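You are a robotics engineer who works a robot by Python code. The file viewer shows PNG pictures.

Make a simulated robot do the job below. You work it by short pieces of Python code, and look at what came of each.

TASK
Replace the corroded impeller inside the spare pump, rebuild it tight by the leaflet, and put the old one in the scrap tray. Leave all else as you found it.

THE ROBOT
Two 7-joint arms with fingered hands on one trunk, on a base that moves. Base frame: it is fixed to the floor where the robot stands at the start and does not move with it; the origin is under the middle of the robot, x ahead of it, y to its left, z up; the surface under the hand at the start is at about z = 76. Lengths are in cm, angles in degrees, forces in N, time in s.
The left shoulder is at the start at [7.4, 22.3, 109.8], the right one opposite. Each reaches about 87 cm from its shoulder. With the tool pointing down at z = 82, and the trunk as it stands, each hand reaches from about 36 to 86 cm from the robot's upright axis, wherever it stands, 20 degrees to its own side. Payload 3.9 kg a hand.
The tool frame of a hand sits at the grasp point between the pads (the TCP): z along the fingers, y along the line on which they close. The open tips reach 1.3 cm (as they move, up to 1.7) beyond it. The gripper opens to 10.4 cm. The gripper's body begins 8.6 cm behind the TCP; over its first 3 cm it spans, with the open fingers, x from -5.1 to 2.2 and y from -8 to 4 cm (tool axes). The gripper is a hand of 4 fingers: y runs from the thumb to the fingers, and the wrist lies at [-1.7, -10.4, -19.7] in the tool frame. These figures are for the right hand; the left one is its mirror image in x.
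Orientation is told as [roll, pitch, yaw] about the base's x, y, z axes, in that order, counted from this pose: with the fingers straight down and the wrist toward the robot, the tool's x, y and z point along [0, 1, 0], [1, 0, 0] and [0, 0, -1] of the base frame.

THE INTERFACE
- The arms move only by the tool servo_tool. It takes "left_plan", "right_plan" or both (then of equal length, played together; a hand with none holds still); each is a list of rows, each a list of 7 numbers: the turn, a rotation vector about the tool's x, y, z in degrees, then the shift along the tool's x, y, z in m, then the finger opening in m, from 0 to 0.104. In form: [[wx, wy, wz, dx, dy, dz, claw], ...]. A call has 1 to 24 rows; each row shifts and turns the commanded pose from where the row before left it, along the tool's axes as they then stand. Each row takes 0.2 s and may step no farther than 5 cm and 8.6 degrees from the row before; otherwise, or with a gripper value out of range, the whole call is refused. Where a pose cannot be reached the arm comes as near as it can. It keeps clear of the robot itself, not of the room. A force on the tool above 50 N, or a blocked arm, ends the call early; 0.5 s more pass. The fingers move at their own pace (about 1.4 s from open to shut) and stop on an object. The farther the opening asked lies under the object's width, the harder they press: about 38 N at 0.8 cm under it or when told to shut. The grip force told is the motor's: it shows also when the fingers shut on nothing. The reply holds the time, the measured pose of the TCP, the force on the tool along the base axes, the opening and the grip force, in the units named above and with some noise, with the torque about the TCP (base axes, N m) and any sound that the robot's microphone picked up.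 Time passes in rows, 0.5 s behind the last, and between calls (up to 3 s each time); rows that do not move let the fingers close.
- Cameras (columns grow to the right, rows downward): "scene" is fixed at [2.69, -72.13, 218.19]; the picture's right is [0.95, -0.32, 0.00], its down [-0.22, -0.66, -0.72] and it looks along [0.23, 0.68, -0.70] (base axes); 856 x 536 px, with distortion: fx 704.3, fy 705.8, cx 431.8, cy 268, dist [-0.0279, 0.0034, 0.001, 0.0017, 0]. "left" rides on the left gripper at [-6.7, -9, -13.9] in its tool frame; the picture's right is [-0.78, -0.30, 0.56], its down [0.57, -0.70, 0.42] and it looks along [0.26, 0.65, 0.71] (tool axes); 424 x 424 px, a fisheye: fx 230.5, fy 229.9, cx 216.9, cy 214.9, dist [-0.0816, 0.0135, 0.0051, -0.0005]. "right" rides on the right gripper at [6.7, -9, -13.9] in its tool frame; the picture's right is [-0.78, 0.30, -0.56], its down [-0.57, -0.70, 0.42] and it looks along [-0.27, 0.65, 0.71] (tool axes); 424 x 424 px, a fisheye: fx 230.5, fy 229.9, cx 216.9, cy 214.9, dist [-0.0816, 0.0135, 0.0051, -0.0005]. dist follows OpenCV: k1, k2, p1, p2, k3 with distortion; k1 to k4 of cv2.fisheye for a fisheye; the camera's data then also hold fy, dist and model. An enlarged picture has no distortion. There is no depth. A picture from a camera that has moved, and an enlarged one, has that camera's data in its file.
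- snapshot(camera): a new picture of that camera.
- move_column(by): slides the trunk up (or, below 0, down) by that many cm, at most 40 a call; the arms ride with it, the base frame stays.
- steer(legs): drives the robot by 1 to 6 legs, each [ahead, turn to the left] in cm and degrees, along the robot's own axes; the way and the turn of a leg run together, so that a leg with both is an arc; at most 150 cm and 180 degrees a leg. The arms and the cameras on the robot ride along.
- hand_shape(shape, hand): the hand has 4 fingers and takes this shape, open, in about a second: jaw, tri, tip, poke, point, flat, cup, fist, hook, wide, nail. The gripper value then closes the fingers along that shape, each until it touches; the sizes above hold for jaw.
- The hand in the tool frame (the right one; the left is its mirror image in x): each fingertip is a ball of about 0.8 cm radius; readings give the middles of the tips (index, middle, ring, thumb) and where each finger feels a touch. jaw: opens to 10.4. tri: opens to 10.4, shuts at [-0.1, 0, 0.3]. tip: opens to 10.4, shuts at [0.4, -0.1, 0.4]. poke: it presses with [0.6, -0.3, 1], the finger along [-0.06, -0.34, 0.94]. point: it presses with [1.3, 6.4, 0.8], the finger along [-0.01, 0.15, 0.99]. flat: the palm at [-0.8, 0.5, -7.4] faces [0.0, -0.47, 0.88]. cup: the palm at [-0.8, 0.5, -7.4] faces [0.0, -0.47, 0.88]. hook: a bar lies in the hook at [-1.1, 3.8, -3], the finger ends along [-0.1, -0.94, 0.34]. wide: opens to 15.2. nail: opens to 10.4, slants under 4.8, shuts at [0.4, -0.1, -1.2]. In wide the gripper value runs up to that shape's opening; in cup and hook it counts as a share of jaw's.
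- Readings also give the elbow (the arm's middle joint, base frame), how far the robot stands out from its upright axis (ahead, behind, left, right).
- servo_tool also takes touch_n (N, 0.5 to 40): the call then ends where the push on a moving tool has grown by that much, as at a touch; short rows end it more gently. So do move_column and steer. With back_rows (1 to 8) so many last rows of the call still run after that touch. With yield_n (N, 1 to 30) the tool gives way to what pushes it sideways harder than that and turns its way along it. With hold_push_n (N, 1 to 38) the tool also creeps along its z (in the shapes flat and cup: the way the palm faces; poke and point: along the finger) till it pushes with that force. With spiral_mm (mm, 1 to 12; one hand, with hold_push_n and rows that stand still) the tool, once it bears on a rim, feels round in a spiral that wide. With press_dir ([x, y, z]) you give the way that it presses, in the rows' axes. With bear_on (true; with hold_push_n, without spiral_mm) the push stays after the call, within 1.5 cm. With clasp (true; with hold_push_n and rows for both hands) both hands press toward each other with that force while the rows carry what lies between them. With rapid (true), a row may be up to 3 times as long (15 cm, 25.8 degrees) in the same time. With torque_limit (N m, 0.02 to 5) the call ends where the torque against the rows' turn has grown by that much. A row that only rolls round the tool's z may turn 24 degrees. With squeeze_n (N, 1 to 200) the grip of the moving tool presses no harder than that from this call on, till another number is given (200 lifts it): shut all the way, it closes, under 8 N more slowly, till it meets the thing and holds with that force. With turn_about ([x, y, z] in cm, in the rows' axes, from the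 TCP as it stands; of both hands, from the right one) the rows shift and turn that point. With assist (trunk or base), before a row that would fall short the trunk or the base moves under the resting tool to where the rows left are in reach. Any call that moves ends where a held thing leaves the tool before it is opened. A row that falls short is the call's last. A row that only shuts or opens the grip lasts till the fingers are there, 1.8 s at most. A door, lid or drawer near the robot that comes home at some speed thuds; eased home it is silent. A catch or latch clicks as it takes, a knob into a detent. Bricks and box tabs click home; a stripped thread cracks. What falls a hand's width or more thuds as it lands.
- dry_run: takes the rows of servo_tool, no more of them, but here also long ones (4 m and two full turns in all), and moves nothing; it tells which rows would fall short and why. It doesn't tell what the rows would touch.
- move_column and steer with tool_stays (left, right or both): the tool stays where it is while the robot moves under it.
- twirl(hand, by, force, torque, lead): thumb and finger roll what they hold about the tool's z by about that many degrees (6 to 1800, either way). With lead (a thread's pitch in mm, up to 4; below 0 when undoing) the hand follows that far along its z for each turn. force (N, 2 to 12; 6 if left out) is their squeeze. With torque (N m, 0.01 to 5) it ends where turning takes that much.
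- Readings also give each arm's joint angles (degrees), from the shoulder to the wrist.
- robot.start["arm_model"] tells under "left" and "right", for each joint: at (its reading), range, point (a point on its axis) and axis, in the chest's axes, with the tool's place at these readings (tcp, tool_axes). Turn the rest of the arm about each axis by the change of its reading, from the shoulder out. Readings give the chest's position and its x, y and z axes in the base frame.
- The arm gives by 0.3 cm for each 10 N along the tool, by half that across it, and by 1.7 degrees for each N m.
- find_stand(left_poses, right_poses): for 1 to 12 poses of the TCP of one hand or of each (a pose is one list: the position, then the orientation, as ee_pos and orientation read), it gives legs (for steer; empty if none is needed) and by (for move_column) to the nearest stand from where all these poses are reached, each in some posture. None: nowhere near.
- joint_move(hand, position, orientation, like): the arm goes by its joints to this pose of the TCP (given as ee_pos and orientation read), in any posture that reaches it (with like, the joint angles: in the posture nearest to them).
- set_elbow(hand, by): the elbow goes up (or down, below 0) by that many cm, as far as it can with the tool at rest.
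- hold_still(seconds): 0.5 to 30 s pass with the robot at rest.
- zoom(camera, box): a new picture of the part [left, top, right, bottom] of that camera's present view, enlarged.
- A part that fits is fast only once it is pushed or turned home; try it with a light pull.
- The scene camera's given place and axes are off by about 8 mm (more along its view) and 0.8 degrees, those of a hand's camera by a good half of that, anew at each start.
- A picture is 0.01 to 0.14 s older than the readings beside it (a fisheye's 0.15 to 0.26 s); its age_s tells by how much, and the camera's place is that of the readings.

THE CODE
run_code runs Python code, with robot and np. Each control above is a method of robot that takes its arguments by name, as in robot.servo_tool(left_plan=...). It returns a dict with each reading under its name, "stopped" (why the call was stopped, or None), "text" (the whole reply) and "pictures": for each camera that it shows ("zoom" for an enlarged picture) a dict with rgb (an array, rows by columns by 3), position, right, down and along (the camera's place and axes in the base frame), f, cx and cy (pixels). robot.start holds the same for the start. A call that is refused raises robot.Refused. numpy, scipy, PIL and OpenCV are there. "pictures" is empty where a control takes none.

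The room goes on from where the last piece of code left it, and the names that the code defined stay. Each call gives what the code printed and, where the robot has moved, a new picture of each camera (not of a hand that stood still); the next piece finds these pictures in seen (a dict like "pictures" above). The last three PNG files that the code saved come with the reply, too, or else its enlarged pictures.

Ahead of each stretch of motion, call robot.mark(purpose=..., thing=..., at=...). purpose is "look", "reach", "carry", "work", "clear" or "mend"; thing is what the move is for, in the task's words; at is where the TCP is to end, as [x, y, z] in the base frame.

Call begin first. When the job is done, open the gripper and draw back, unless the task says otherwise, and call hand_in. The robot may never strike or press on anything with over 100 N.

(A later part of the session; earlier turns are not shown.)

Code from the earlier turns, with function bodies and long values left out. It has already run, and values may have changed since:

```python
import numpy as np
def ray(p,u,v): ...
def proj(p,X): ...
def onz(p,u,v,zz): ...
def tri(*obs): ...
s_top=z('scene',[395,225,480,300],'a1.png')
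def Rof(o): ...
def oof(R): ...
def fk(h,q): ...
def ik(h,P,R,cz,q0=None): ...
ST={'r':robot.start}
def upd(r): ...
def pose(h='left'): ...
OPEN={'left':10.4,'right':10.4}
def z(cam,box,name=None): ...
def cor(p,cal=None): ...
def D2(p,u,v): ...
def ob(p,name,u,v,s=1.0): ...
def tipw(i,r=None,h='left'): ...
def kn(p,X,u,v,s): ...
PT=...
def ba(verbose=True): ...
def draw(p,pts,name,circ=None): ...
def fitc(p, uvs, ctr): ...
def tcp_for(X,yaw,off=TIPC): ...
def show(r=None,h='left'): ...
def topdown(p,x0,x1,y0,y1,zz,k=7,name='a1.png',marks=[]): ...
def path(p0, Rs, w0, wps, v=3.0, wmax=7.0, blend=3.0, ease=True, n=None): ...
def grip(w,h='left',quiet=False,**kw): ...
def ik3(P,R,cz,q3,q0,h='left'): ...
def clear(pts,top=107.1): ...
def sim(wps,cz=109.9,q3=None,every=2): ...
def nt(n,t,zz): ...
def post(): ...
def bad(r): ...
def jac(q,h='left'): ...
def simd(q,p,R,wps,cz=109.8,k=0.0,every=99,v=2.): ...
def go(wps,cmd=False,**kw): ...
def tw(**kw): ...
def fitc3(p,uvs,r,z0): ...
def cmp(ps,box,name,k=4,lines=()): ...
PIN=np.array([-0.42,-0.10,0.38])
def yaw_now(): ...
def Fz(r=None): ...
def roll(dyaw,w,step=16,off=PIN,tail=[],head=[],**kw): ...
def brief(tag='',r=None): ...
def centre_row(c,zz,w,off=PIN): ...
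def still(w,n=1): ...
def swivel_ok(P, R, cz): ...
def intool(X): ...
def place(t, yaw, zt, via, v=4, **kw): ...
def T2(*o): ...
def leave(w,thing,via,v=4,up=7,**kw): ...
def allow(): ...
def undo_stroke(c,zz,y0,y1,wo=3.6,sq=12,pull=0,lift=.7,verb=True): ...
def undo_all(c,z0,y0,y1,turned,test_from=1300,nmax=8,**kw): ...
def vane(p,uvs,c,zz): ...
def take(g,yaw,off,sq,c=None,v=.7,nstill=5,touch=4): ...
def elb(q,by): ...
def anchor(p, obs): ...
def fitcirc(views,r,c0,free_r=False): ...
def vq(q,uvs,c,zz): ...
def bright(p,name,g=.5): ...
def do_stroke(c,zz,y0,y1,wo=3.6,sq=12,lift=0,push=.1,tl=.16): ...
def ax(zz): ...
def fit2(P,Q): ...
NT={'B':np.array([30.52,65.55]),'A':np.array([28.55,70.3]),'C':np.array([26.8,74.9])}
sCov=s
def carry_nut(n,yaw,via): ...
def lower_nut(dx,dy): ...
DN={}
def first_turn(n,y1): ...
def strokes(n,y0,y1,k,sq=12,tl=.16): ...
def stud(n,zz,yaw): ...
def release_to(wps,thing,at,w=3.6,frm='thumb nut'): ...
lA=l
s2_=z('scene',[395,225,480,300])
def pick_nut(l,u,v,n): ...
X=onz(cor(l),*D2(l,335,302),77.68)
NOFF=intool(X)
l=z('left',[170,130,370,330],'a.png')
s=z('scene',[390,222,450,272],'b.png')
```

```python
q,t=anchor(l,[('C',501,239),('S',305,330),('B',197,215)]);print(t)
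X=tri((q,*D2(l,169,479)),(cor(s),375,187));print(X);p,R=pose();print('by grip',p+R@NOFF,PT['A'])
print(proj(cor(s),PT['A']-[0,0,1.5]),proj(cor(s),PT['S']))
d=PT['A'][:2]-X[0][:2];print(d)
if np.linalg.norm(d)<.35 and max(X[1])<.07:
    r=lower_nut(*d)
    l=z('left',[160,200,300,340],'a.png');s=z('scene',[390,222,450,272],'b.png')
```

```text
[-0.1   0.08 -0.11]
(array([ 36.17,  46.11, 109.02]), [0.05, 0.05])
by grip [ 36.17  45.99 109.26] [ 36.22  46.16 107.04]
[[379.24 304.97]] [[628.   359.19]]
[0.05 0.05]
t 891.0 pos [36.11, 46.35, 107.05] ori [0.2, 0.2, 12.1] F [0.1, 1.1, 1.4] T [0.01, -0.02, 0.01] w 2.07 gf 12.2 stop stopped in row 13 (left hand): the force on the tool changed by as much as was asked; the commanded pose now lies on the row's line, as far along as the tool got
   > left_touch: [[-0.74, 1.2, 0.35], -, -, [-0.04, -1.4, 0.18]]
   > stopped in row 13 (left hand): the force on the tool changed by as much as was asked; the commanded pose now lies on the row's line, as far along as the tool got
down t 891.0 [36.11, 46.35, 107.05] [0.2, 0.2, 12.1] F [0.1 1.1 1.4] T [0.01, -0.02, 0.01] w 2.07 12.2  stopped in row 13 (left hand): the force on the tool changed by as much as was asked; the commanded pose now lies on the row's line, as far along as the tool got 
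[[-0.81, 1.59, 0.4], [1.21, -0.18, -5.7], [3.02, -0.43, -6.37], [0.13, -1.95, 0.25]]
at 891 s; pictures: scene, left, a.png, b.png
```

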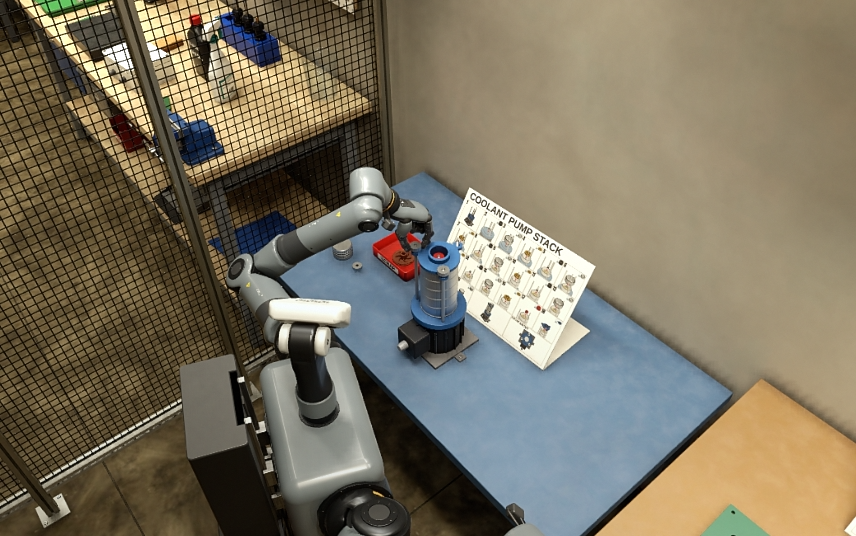

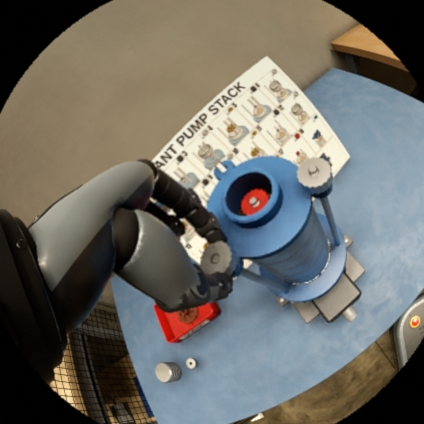

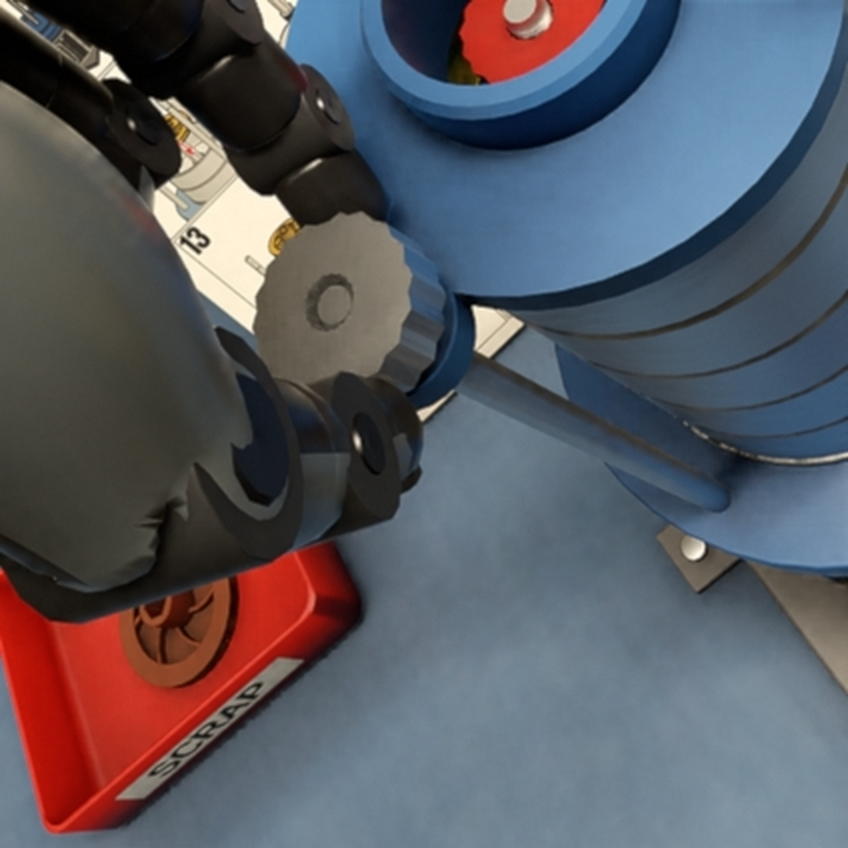

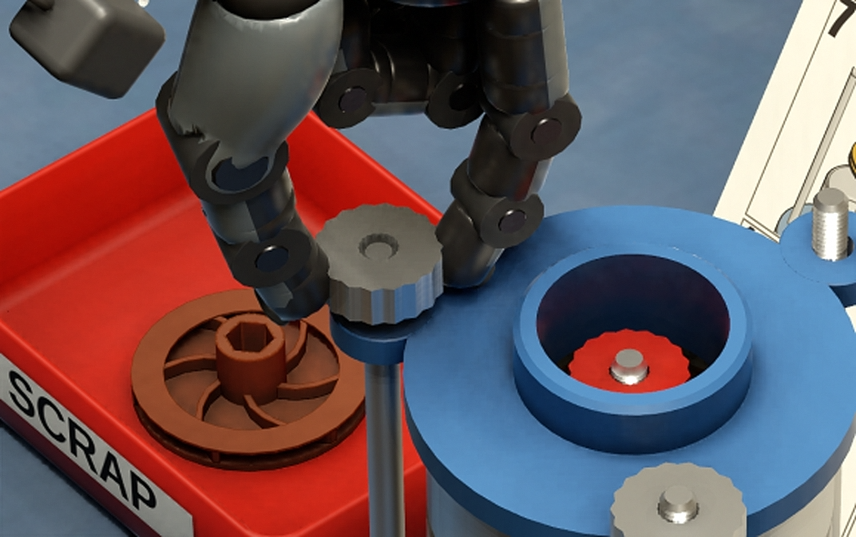

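```python
def strokes(n,y0,y1,k,sq=12,tl=.16,dz=.08,top=107.1):
    for i in range(k):
        zz=max(106.15,106.72+dz-DN[n]/360*.135)
        o=do_stroke(PT[n],zz,y0,y1,wo=3.5,sq=sq,lift=float(np.clip(top-zz,0,.8)),tl=tl,push=.06 if zz>106.25 else .02)
        if o is None: return None
        DN[n]+=o[0]
        if o[1] or ST['r']['left_wrist_torque'][2]>.14: return 'tight'
    return 'ok'
r=first_turn('A',-100)
if not bad(r): print(strokes('A',72,-100,4),DN)
l=z('left',[150,170,330,350],'a.png');s=z('scene',[405,220,485,290],'b.png')
```

```text
first t 893.5 [36.52, 45.89, 106.92] [0.1, -0.2, -100.1] F [1.  0.8 2.3] T [-0.01, 0.0, 0.05] w 2.12 12.2   
turn t 901.6 [36.68, 45.98, 107.24] [0.3, -0.2, -100.1] F [ 0.7 -3.   0.5] T [-0.06, 0.0, 0.01] w 2.42 11.5   
turn t 910.0 [36.73, 45.92, 106.96] [0.5, -0.4, -100.2] F [-2.  -1.  -0.3] T [-0.01, -0.01, 0.04] w 2.37 12.1   
turn t 918.5 [36.68, 45.94, 107.03] [0.2, -0.4, -99.7] F [-2.5 -2.4  0. ] T [-0.05, -0.02, 0.05] w 2.15 12.3   
turn t 928.0 [36.67, 45.95, 106.91] [-0.1, -0.2, -100.2] F [-2.2  0.2  0.2] T [-0.05, 0.07, 0.0] w 2.41 12.2   
ok {'C': 1547.9, 'A': 800.2}
at 929 s; pictures: scene, left, a.png, b.png
```

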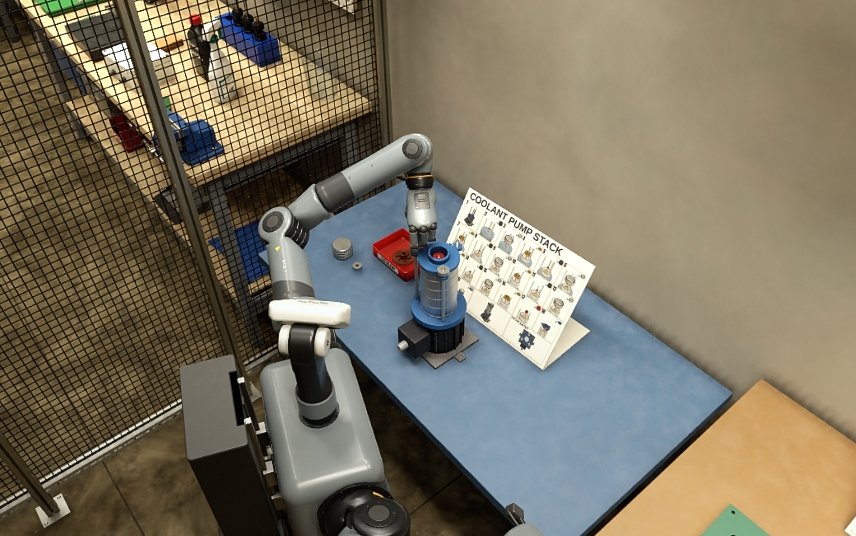

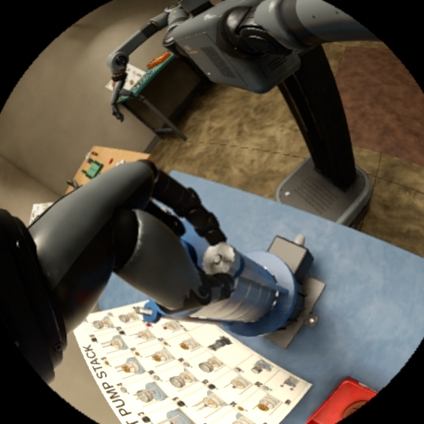

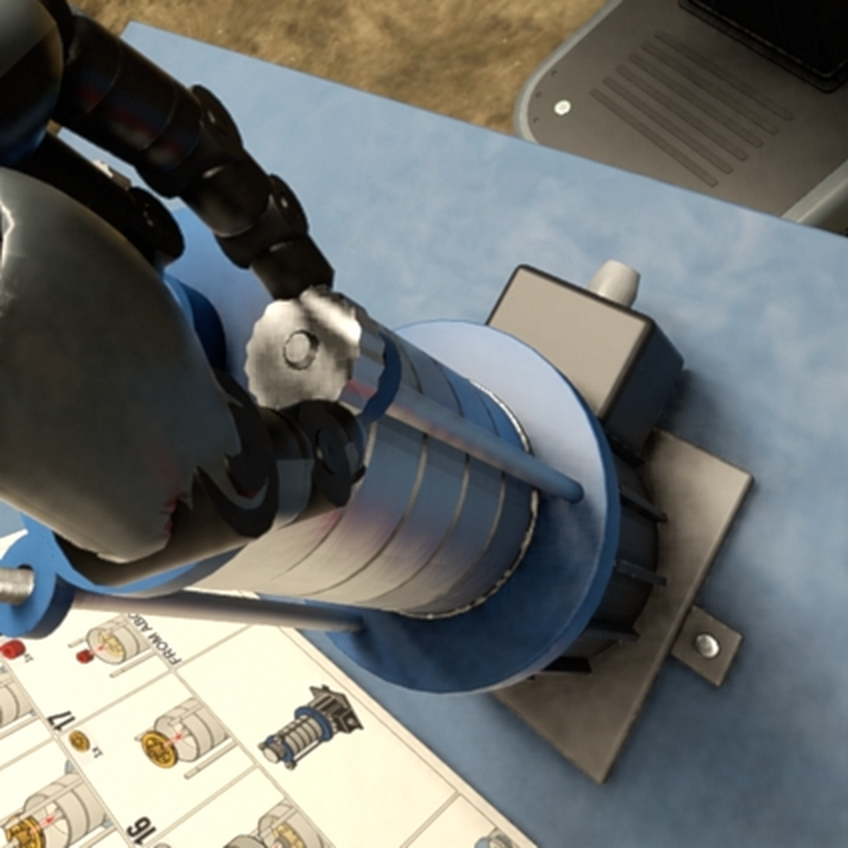

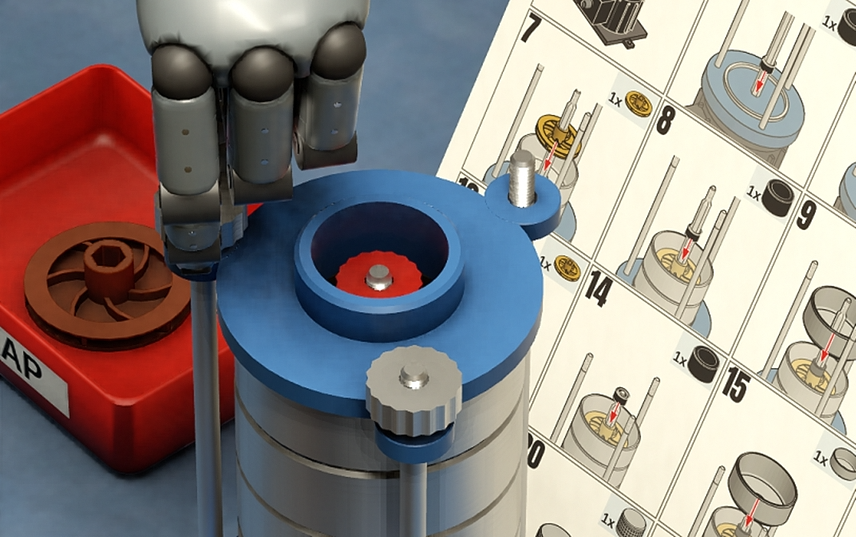

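```python
print(strokes('A',72,-100,3,dz=.04,top=106.95),DN)
l=z('left',[150,170,330,350],'a.png');s=z('scene',[405,220,485,290],'b.png');cmp([sCov,s],[130,130,600,500],'c.png',k=2,lines=[174,213,283,415,459])
```

```text
turn t 938.8 [36.58, 45.96, 106.86] [0.3, -0.7, -100.1] F [-0.2 -2.   0.7] T [0.02, -0.01, 0.06] w 2.24 12.5   
turn t 947.7 [36.56, 45.85, 106.88] [0.1, -0.2, -100.1] F [-0.6 -0.6 -0.7] T [0.0, -0.01, 0.03] w 2.09 12.1   
turn t 956.8 [36.65, 46.02, 106.64] [0.3, -0.6, -100.6] F [ 1.3 -3.6 -0.2] T [-0.04, 0.01, 0.05] w 2.17 11.5   
ok {'C': 1547.9, 'A': 1317.6000000000001}
at 957 s; pictures: scene, a.png, b.png, c.png
```

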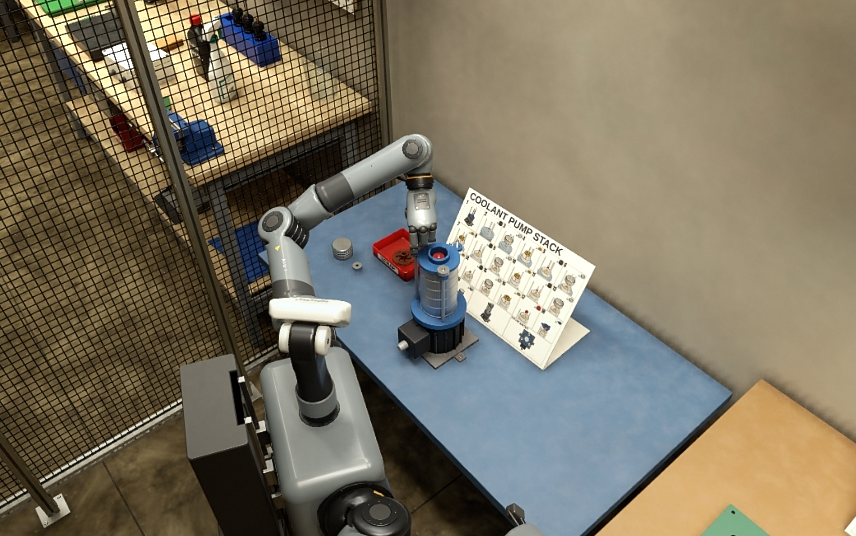

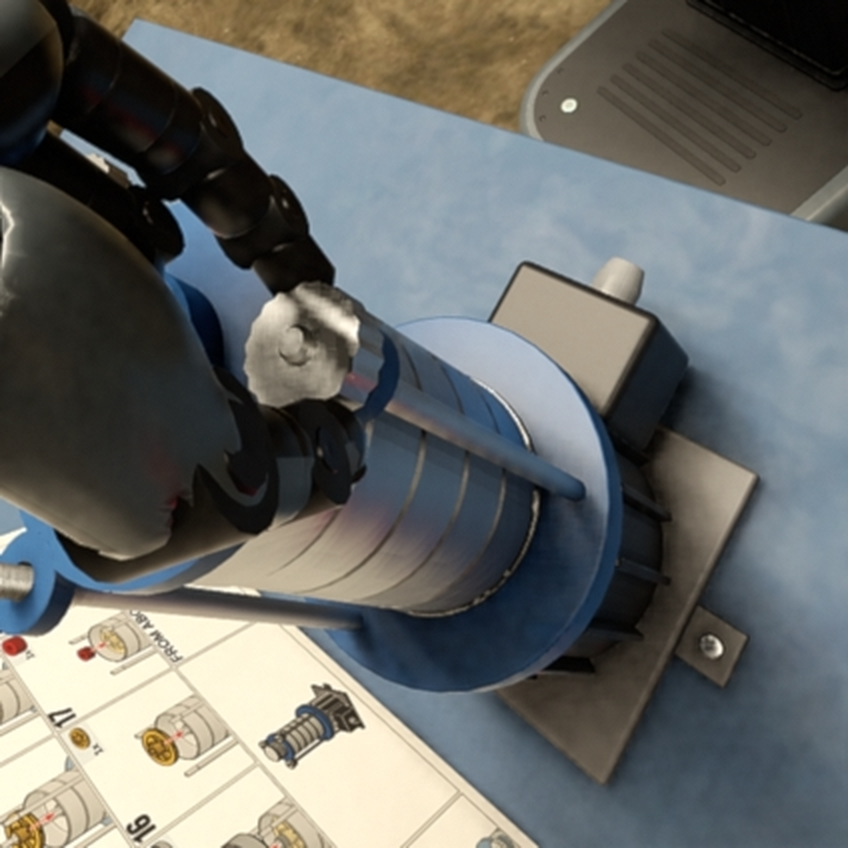

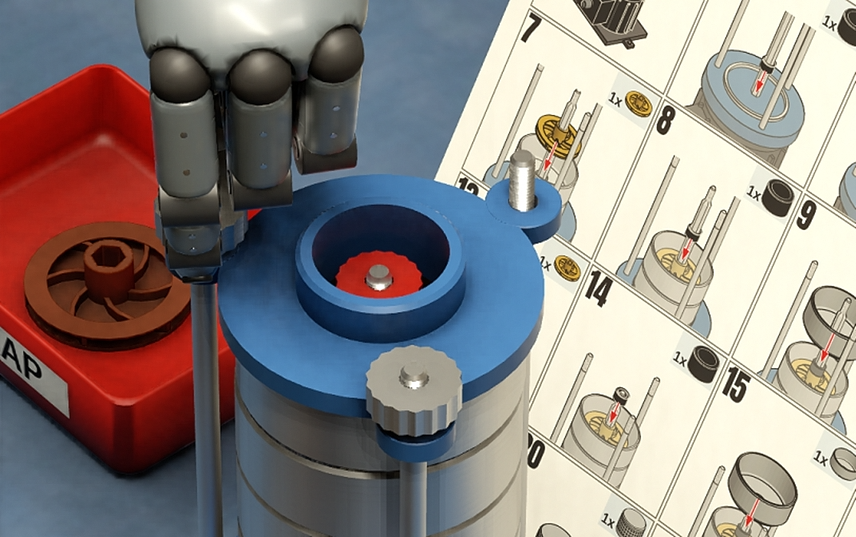

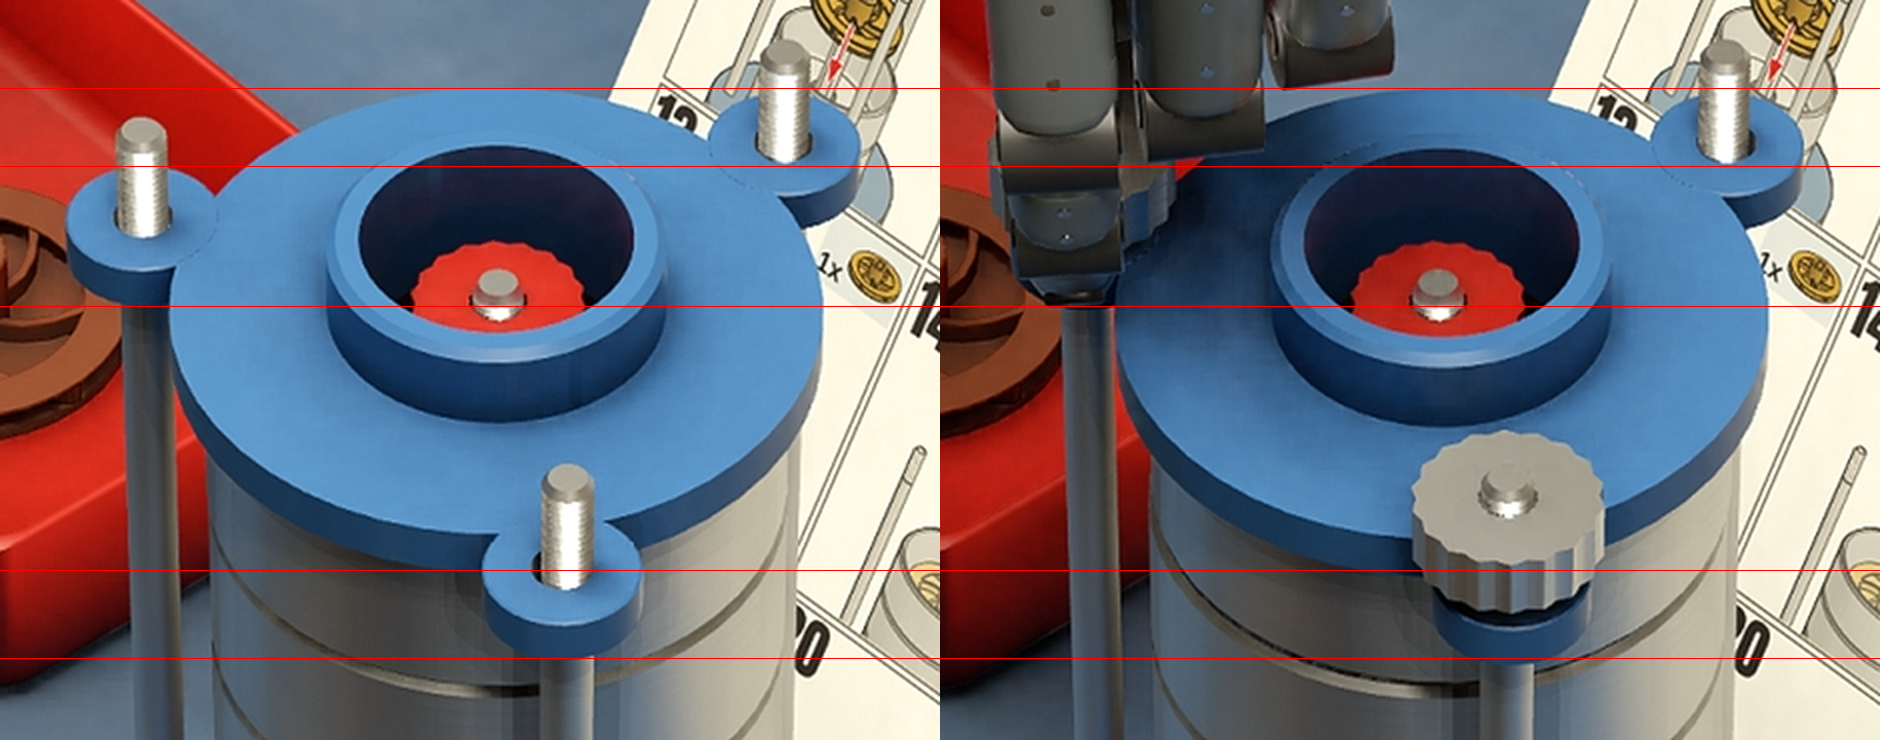

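```python
print(strokes('A',72,-100,1,sq=22,tl=.2,dz=0,top=106.9),DN,allow())
l=z('left',[160,200,300,340],'a.png');s=z('scene',[405,220,485,290],'b.png')
```

```text
turn t 966.2 [36.75, 45.99, 106.61] [0.1, -0.5, -100.1] F [ 1.1 -2.9 -0.1] T [-0.04, -0.02, 0.14] w 2.0 21.8   
ok {'C': 1547.9, 'A': 1490.3000000000002} [' [10.0, -180.0]']
at 966 s; pictures: scene, a.png, b.png
```

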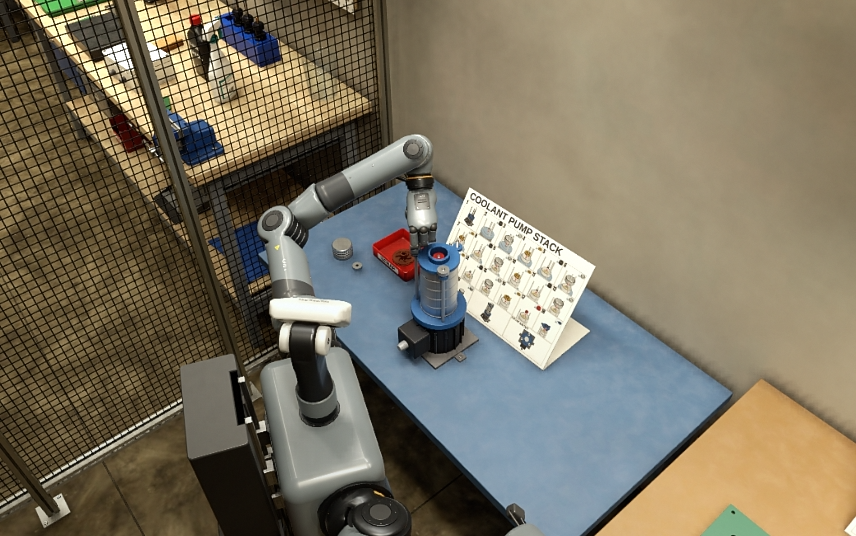

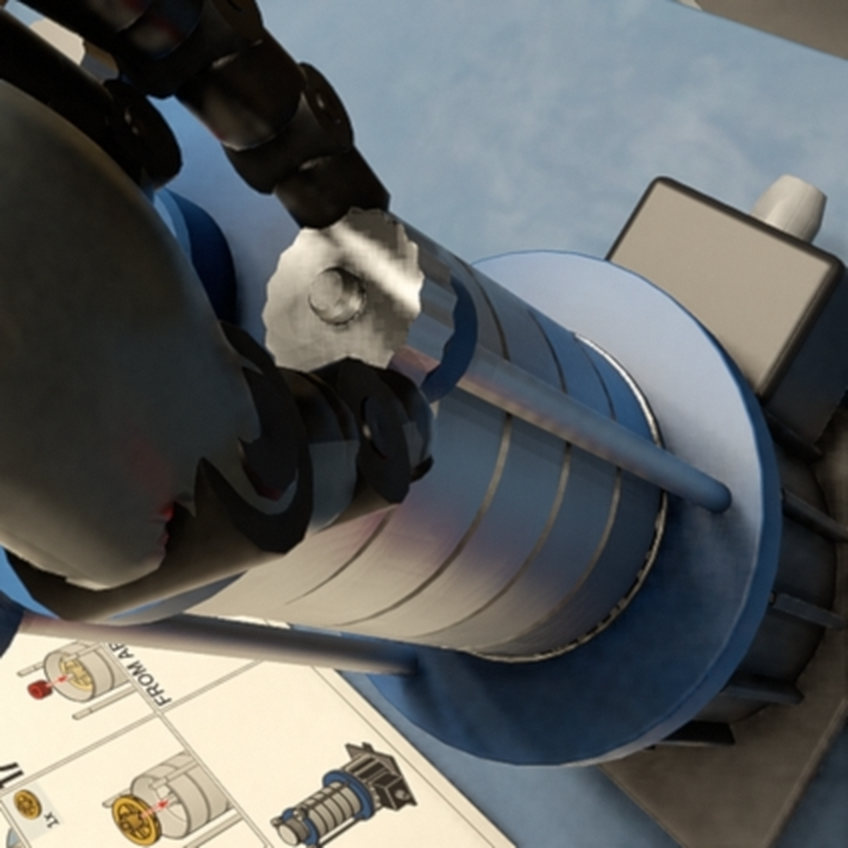

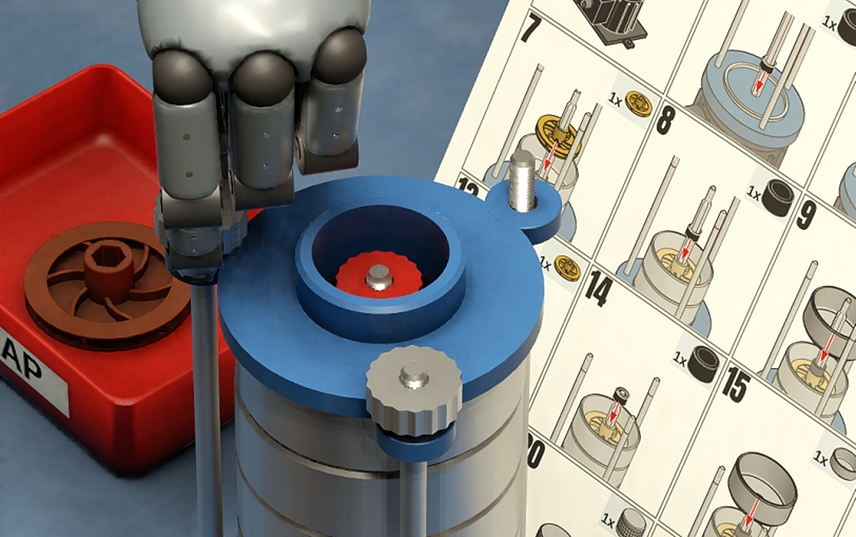

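```python
def tighten(n,deg=80,tl=.32,step=4):
    ya=yaw_now();r=roll(-deg,0,step=step,torque_limit=tl,squeeze_n=32);brief('tighten');DN[n]+=ya-yaw_now();print(ya-yaw_now(),r['left_fingertips'],r['left_touch'],allow());return r
def regrip(n,y0,zz=106.15,wo=3.5,sq=32,lift=.7):
    r=roll(y0-yaw_now(),wo,step=20,head=still(wo,1)+[[0,0,0,0,0,-lift/100,wo/100]])
    if bad(r): brief('back');return r
    r=upd(robot.servo_tool(left_plan=[centre_row(PT[n],zz,wo)]+still(0,2),squeeze_n=sq));OPEN['left']=0;brief('grip');return r
r=regrip('A',40)
if not bad(r):
    l0=z('left',[180,220,270,310],'a.png')
    r=tighten('A')
l=z('left',[180,220,270,310],'b.png');s=z('scene',[405,220,485,290],'c.png')
```

```text
grip t 971.1 [36.14, 46.42, 106.59] [0.3, 0.2, 40.1] F [1.91 0.16 0.24] T [0.03, -0.04, 0.07] w 1.8 32.3   
tighten t 975.6 [36.64, 46.5, 106.69] [0.2, 0.1, -39.5] F [2.5 0.3 0.8] T [0.02, -0.04, 0.31] w 1.73 32.1   
79.6 [[-0.69, 1.71, 0.41], [1.12, -0.29, -5.79], [3.02, -0.32, -6.46], [-0.18, -1.88, 0.27]] [[-0.77, 1.32, 0.43], None, None, [-0.11, -1.44, 0.27]] [' [70.0, -120.0]']
at 976 s; pictures: scene, left, a.png, b.png, c.png
```

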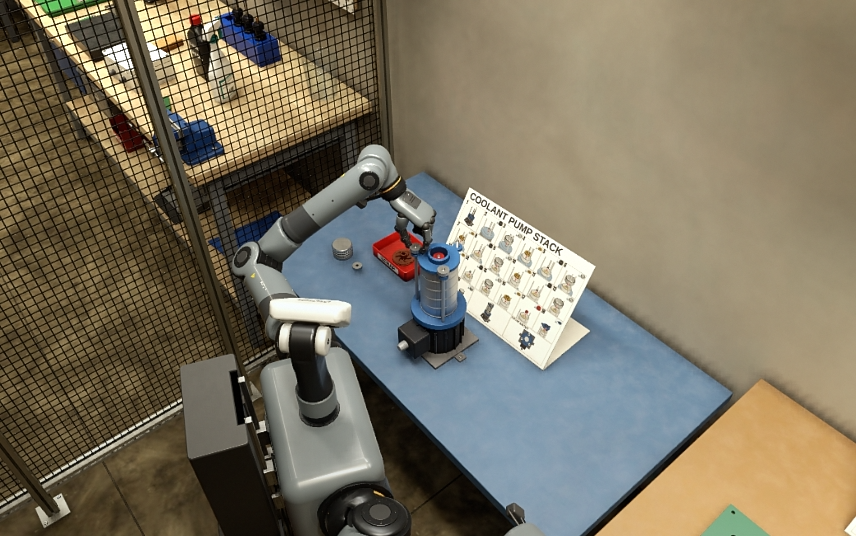

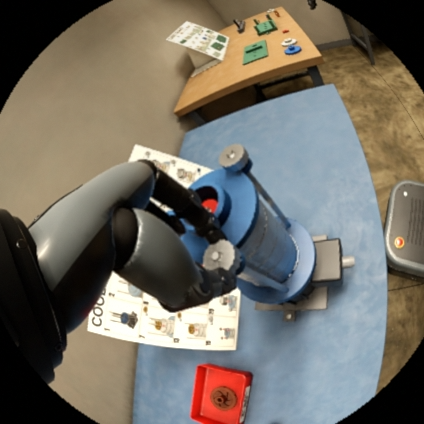

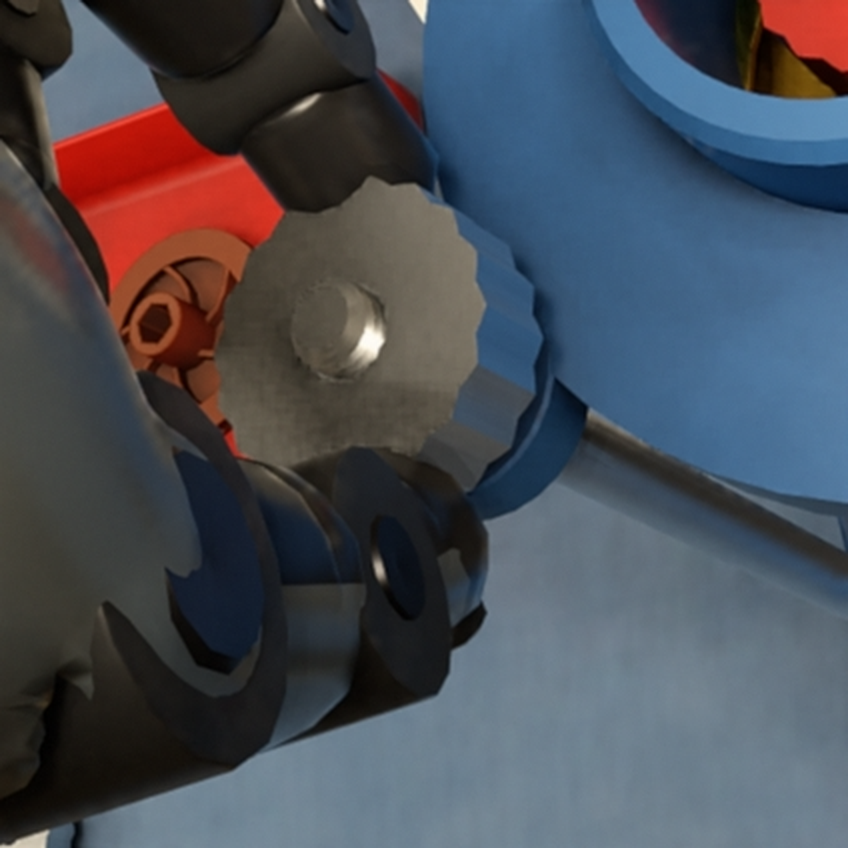

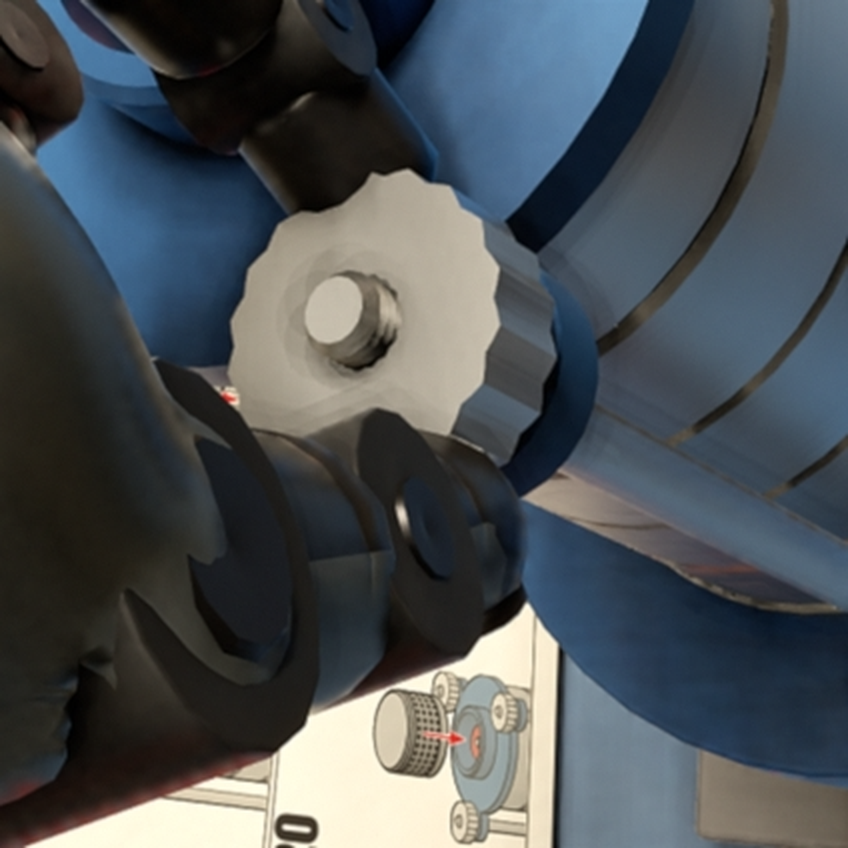

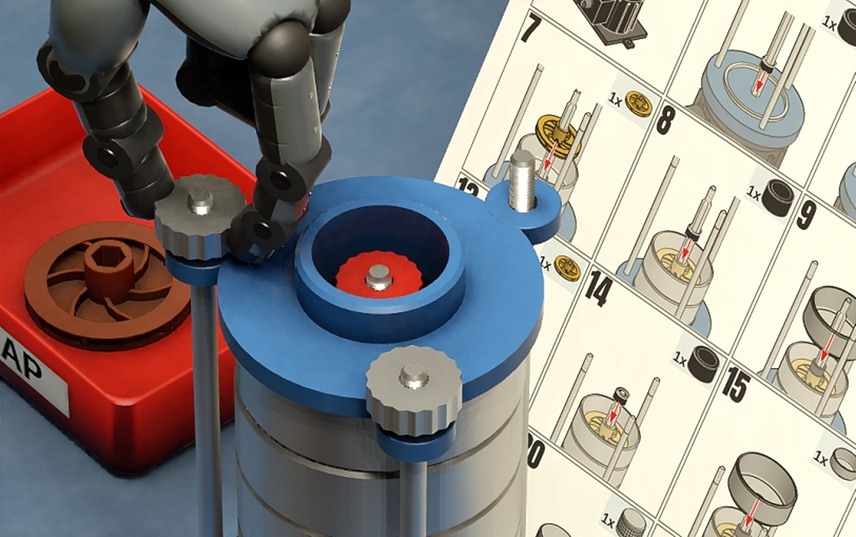

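```python
s2_=z('scene',[395,225,480,300])
cmp([s_top,s2_],[200,100,340,250],'a.png',k=6,lines=[130,160,190,220])
cmp([s_top,s2_],[380,250,560,430],'b.png',k=5,lines=[300,330,360,390])
```

```text
at 976 s; pictures: a.png, b.png
```

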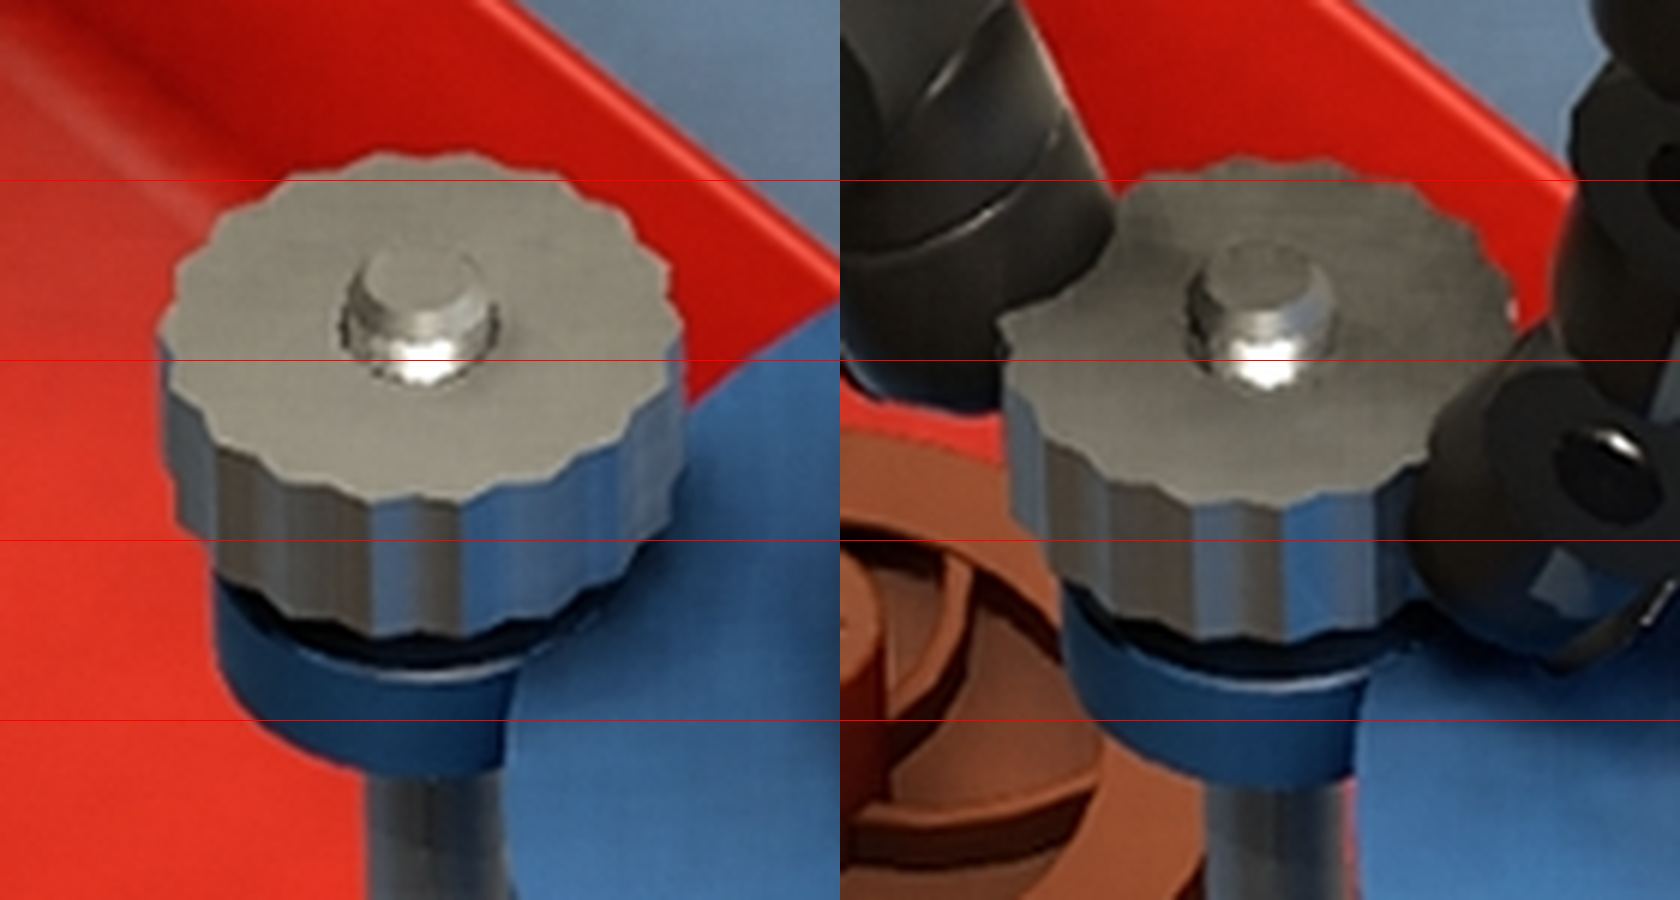

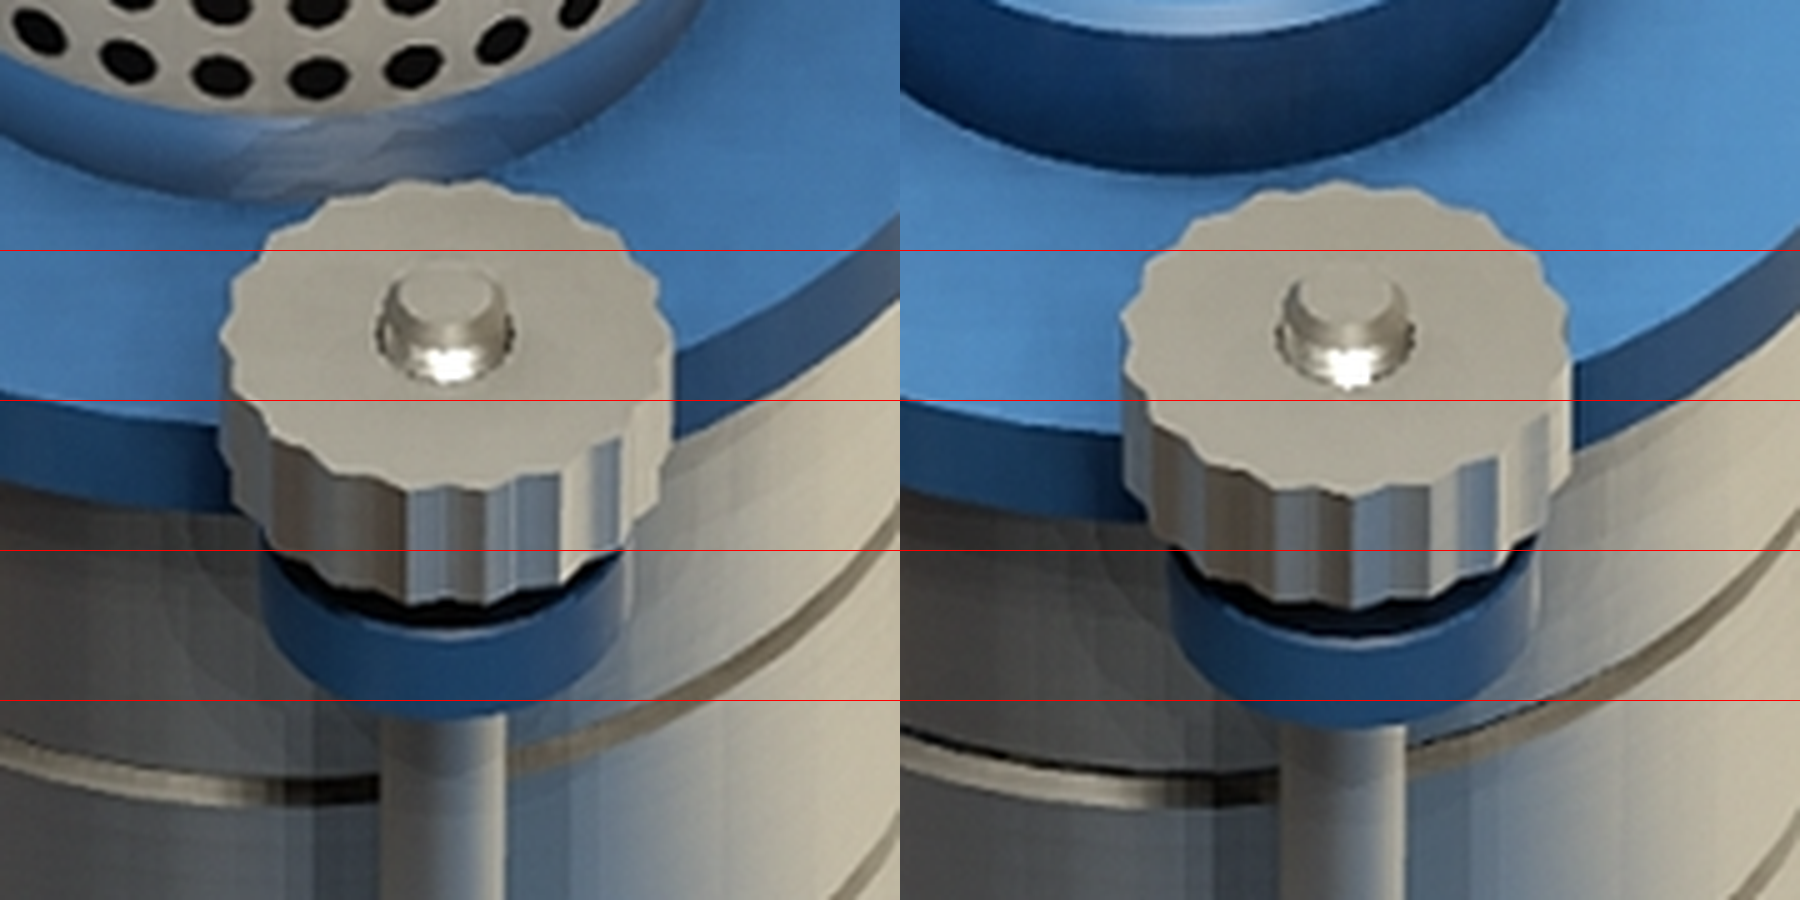

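```python
g=tcp_for(np.r_[NT['C'],77.12],45,PIN)
wps=[stud('A',107.4,-39),stud('A',110.5,-25),(np.array([32,57,109.]),10,None),(np.array([28,68,96.]),36,4.0),(g+[0,0,8],45,4.0),(g+[0,0,2.6],45,4.0)]
r=release_to(wps,'thumb nut',g,w=3.3)
lC=z('left',[160,200,300,340],'a.png');s=z('scene',[405,220,485,290],'b.png')
```

```text
hover t 981.3 [26.83, 75.24, 80.26] [0.0, 0.3, 44.7] F [-0.3 -0.5 -0.2] T [-0.01, -0.01, 0.02] w 4.01 0.1   
   q [-41.2, 52.6, 42.6, 97.7, 54.3, -56.9, 19.1] el [-7.36, 45.12, 98.73] chest 110.38
at 981 s; pictures: scene, left, a.png, b.png
```

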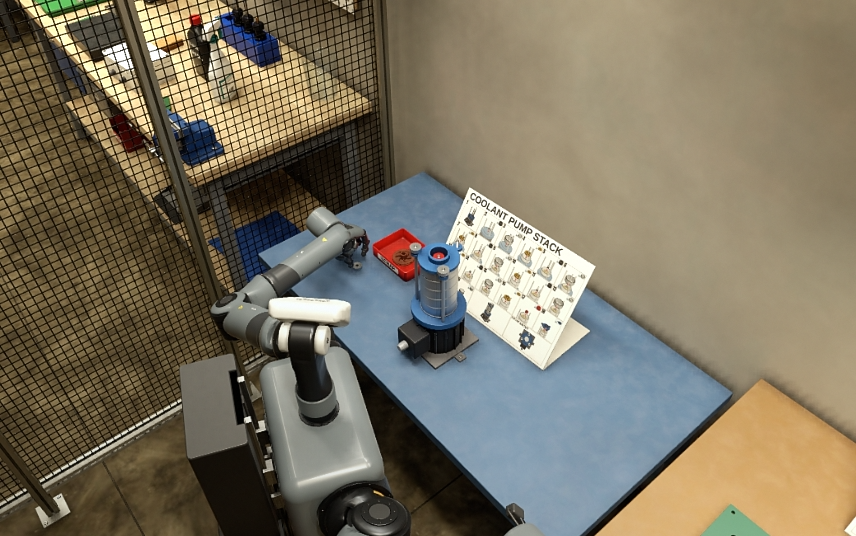

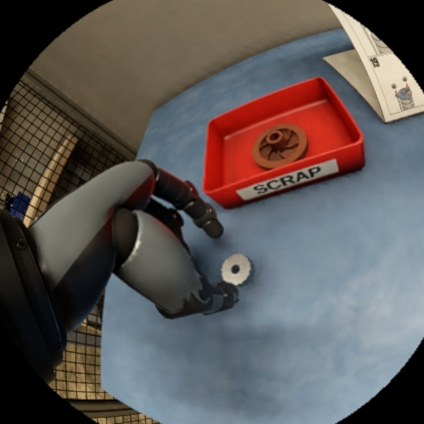

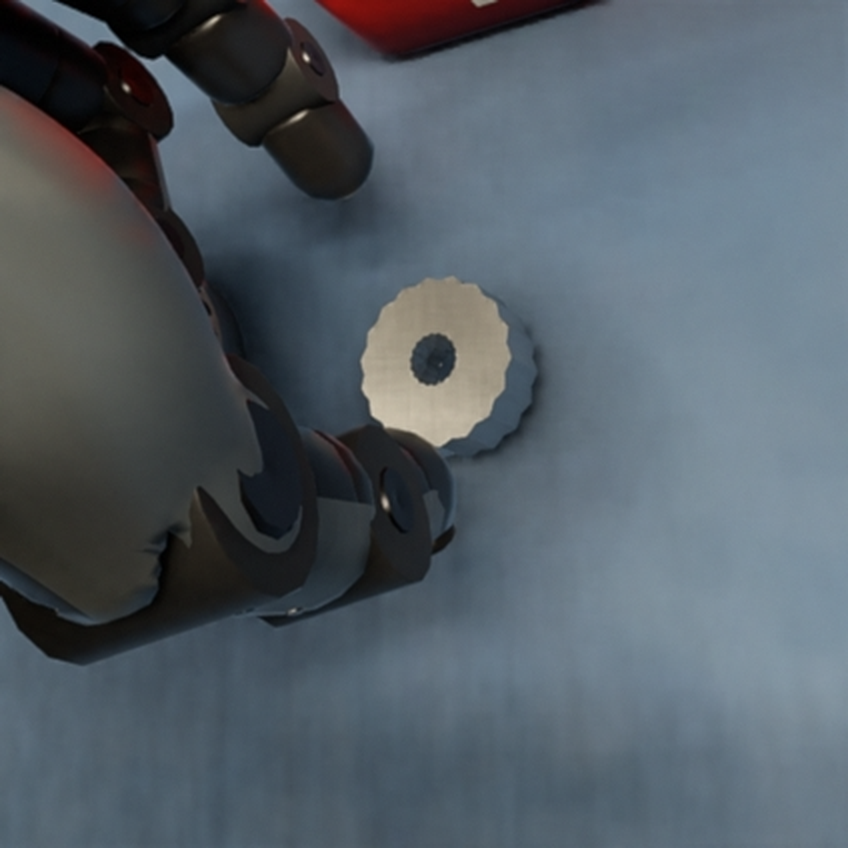

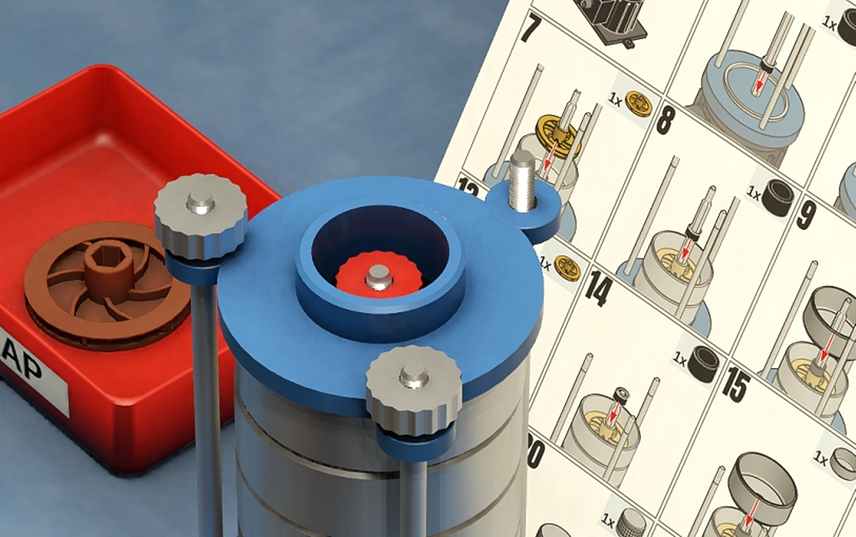

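```python
print(pick_nut(lC,433,359,'C'))
l=z('left',[160,200,300,340],'a.png')
```

```text
[26.83 74.84 77.68] [26.8 74.9]
down t 983.2 [26.61, 75.23, 77.62] [0.0, 0.3, 44.7] F [ 0.2  0.1 -0.8] T [0.0, -0.04, -0.04] w 4.01 0.1   
    [[-0.92, 2.75, 0.35], [1.13, -0.3, -4.54], [2.97, -0.64, -5.44], [-0.04, -2.92, 0.29]] None
grip t 984.5 [26.7, 75.18, 77.36] [0.3, -0.2, 44.6] F [-0.28 -0.06 -0.03] T [-0.03, 0.02, -0.03] w 2.5 11.9   
    [[-0.83, 1.93, 0.38], [1.13, -0.3, -4.54], [2.97, -0.64, -5.44], [-0.03, -1.98, 0.34]] [[-0.81, 1.3, 0.47], None, None, [-0.1, -1.27, 0.34]]
True
at 984 s; pictures: scene, left, a.png
```

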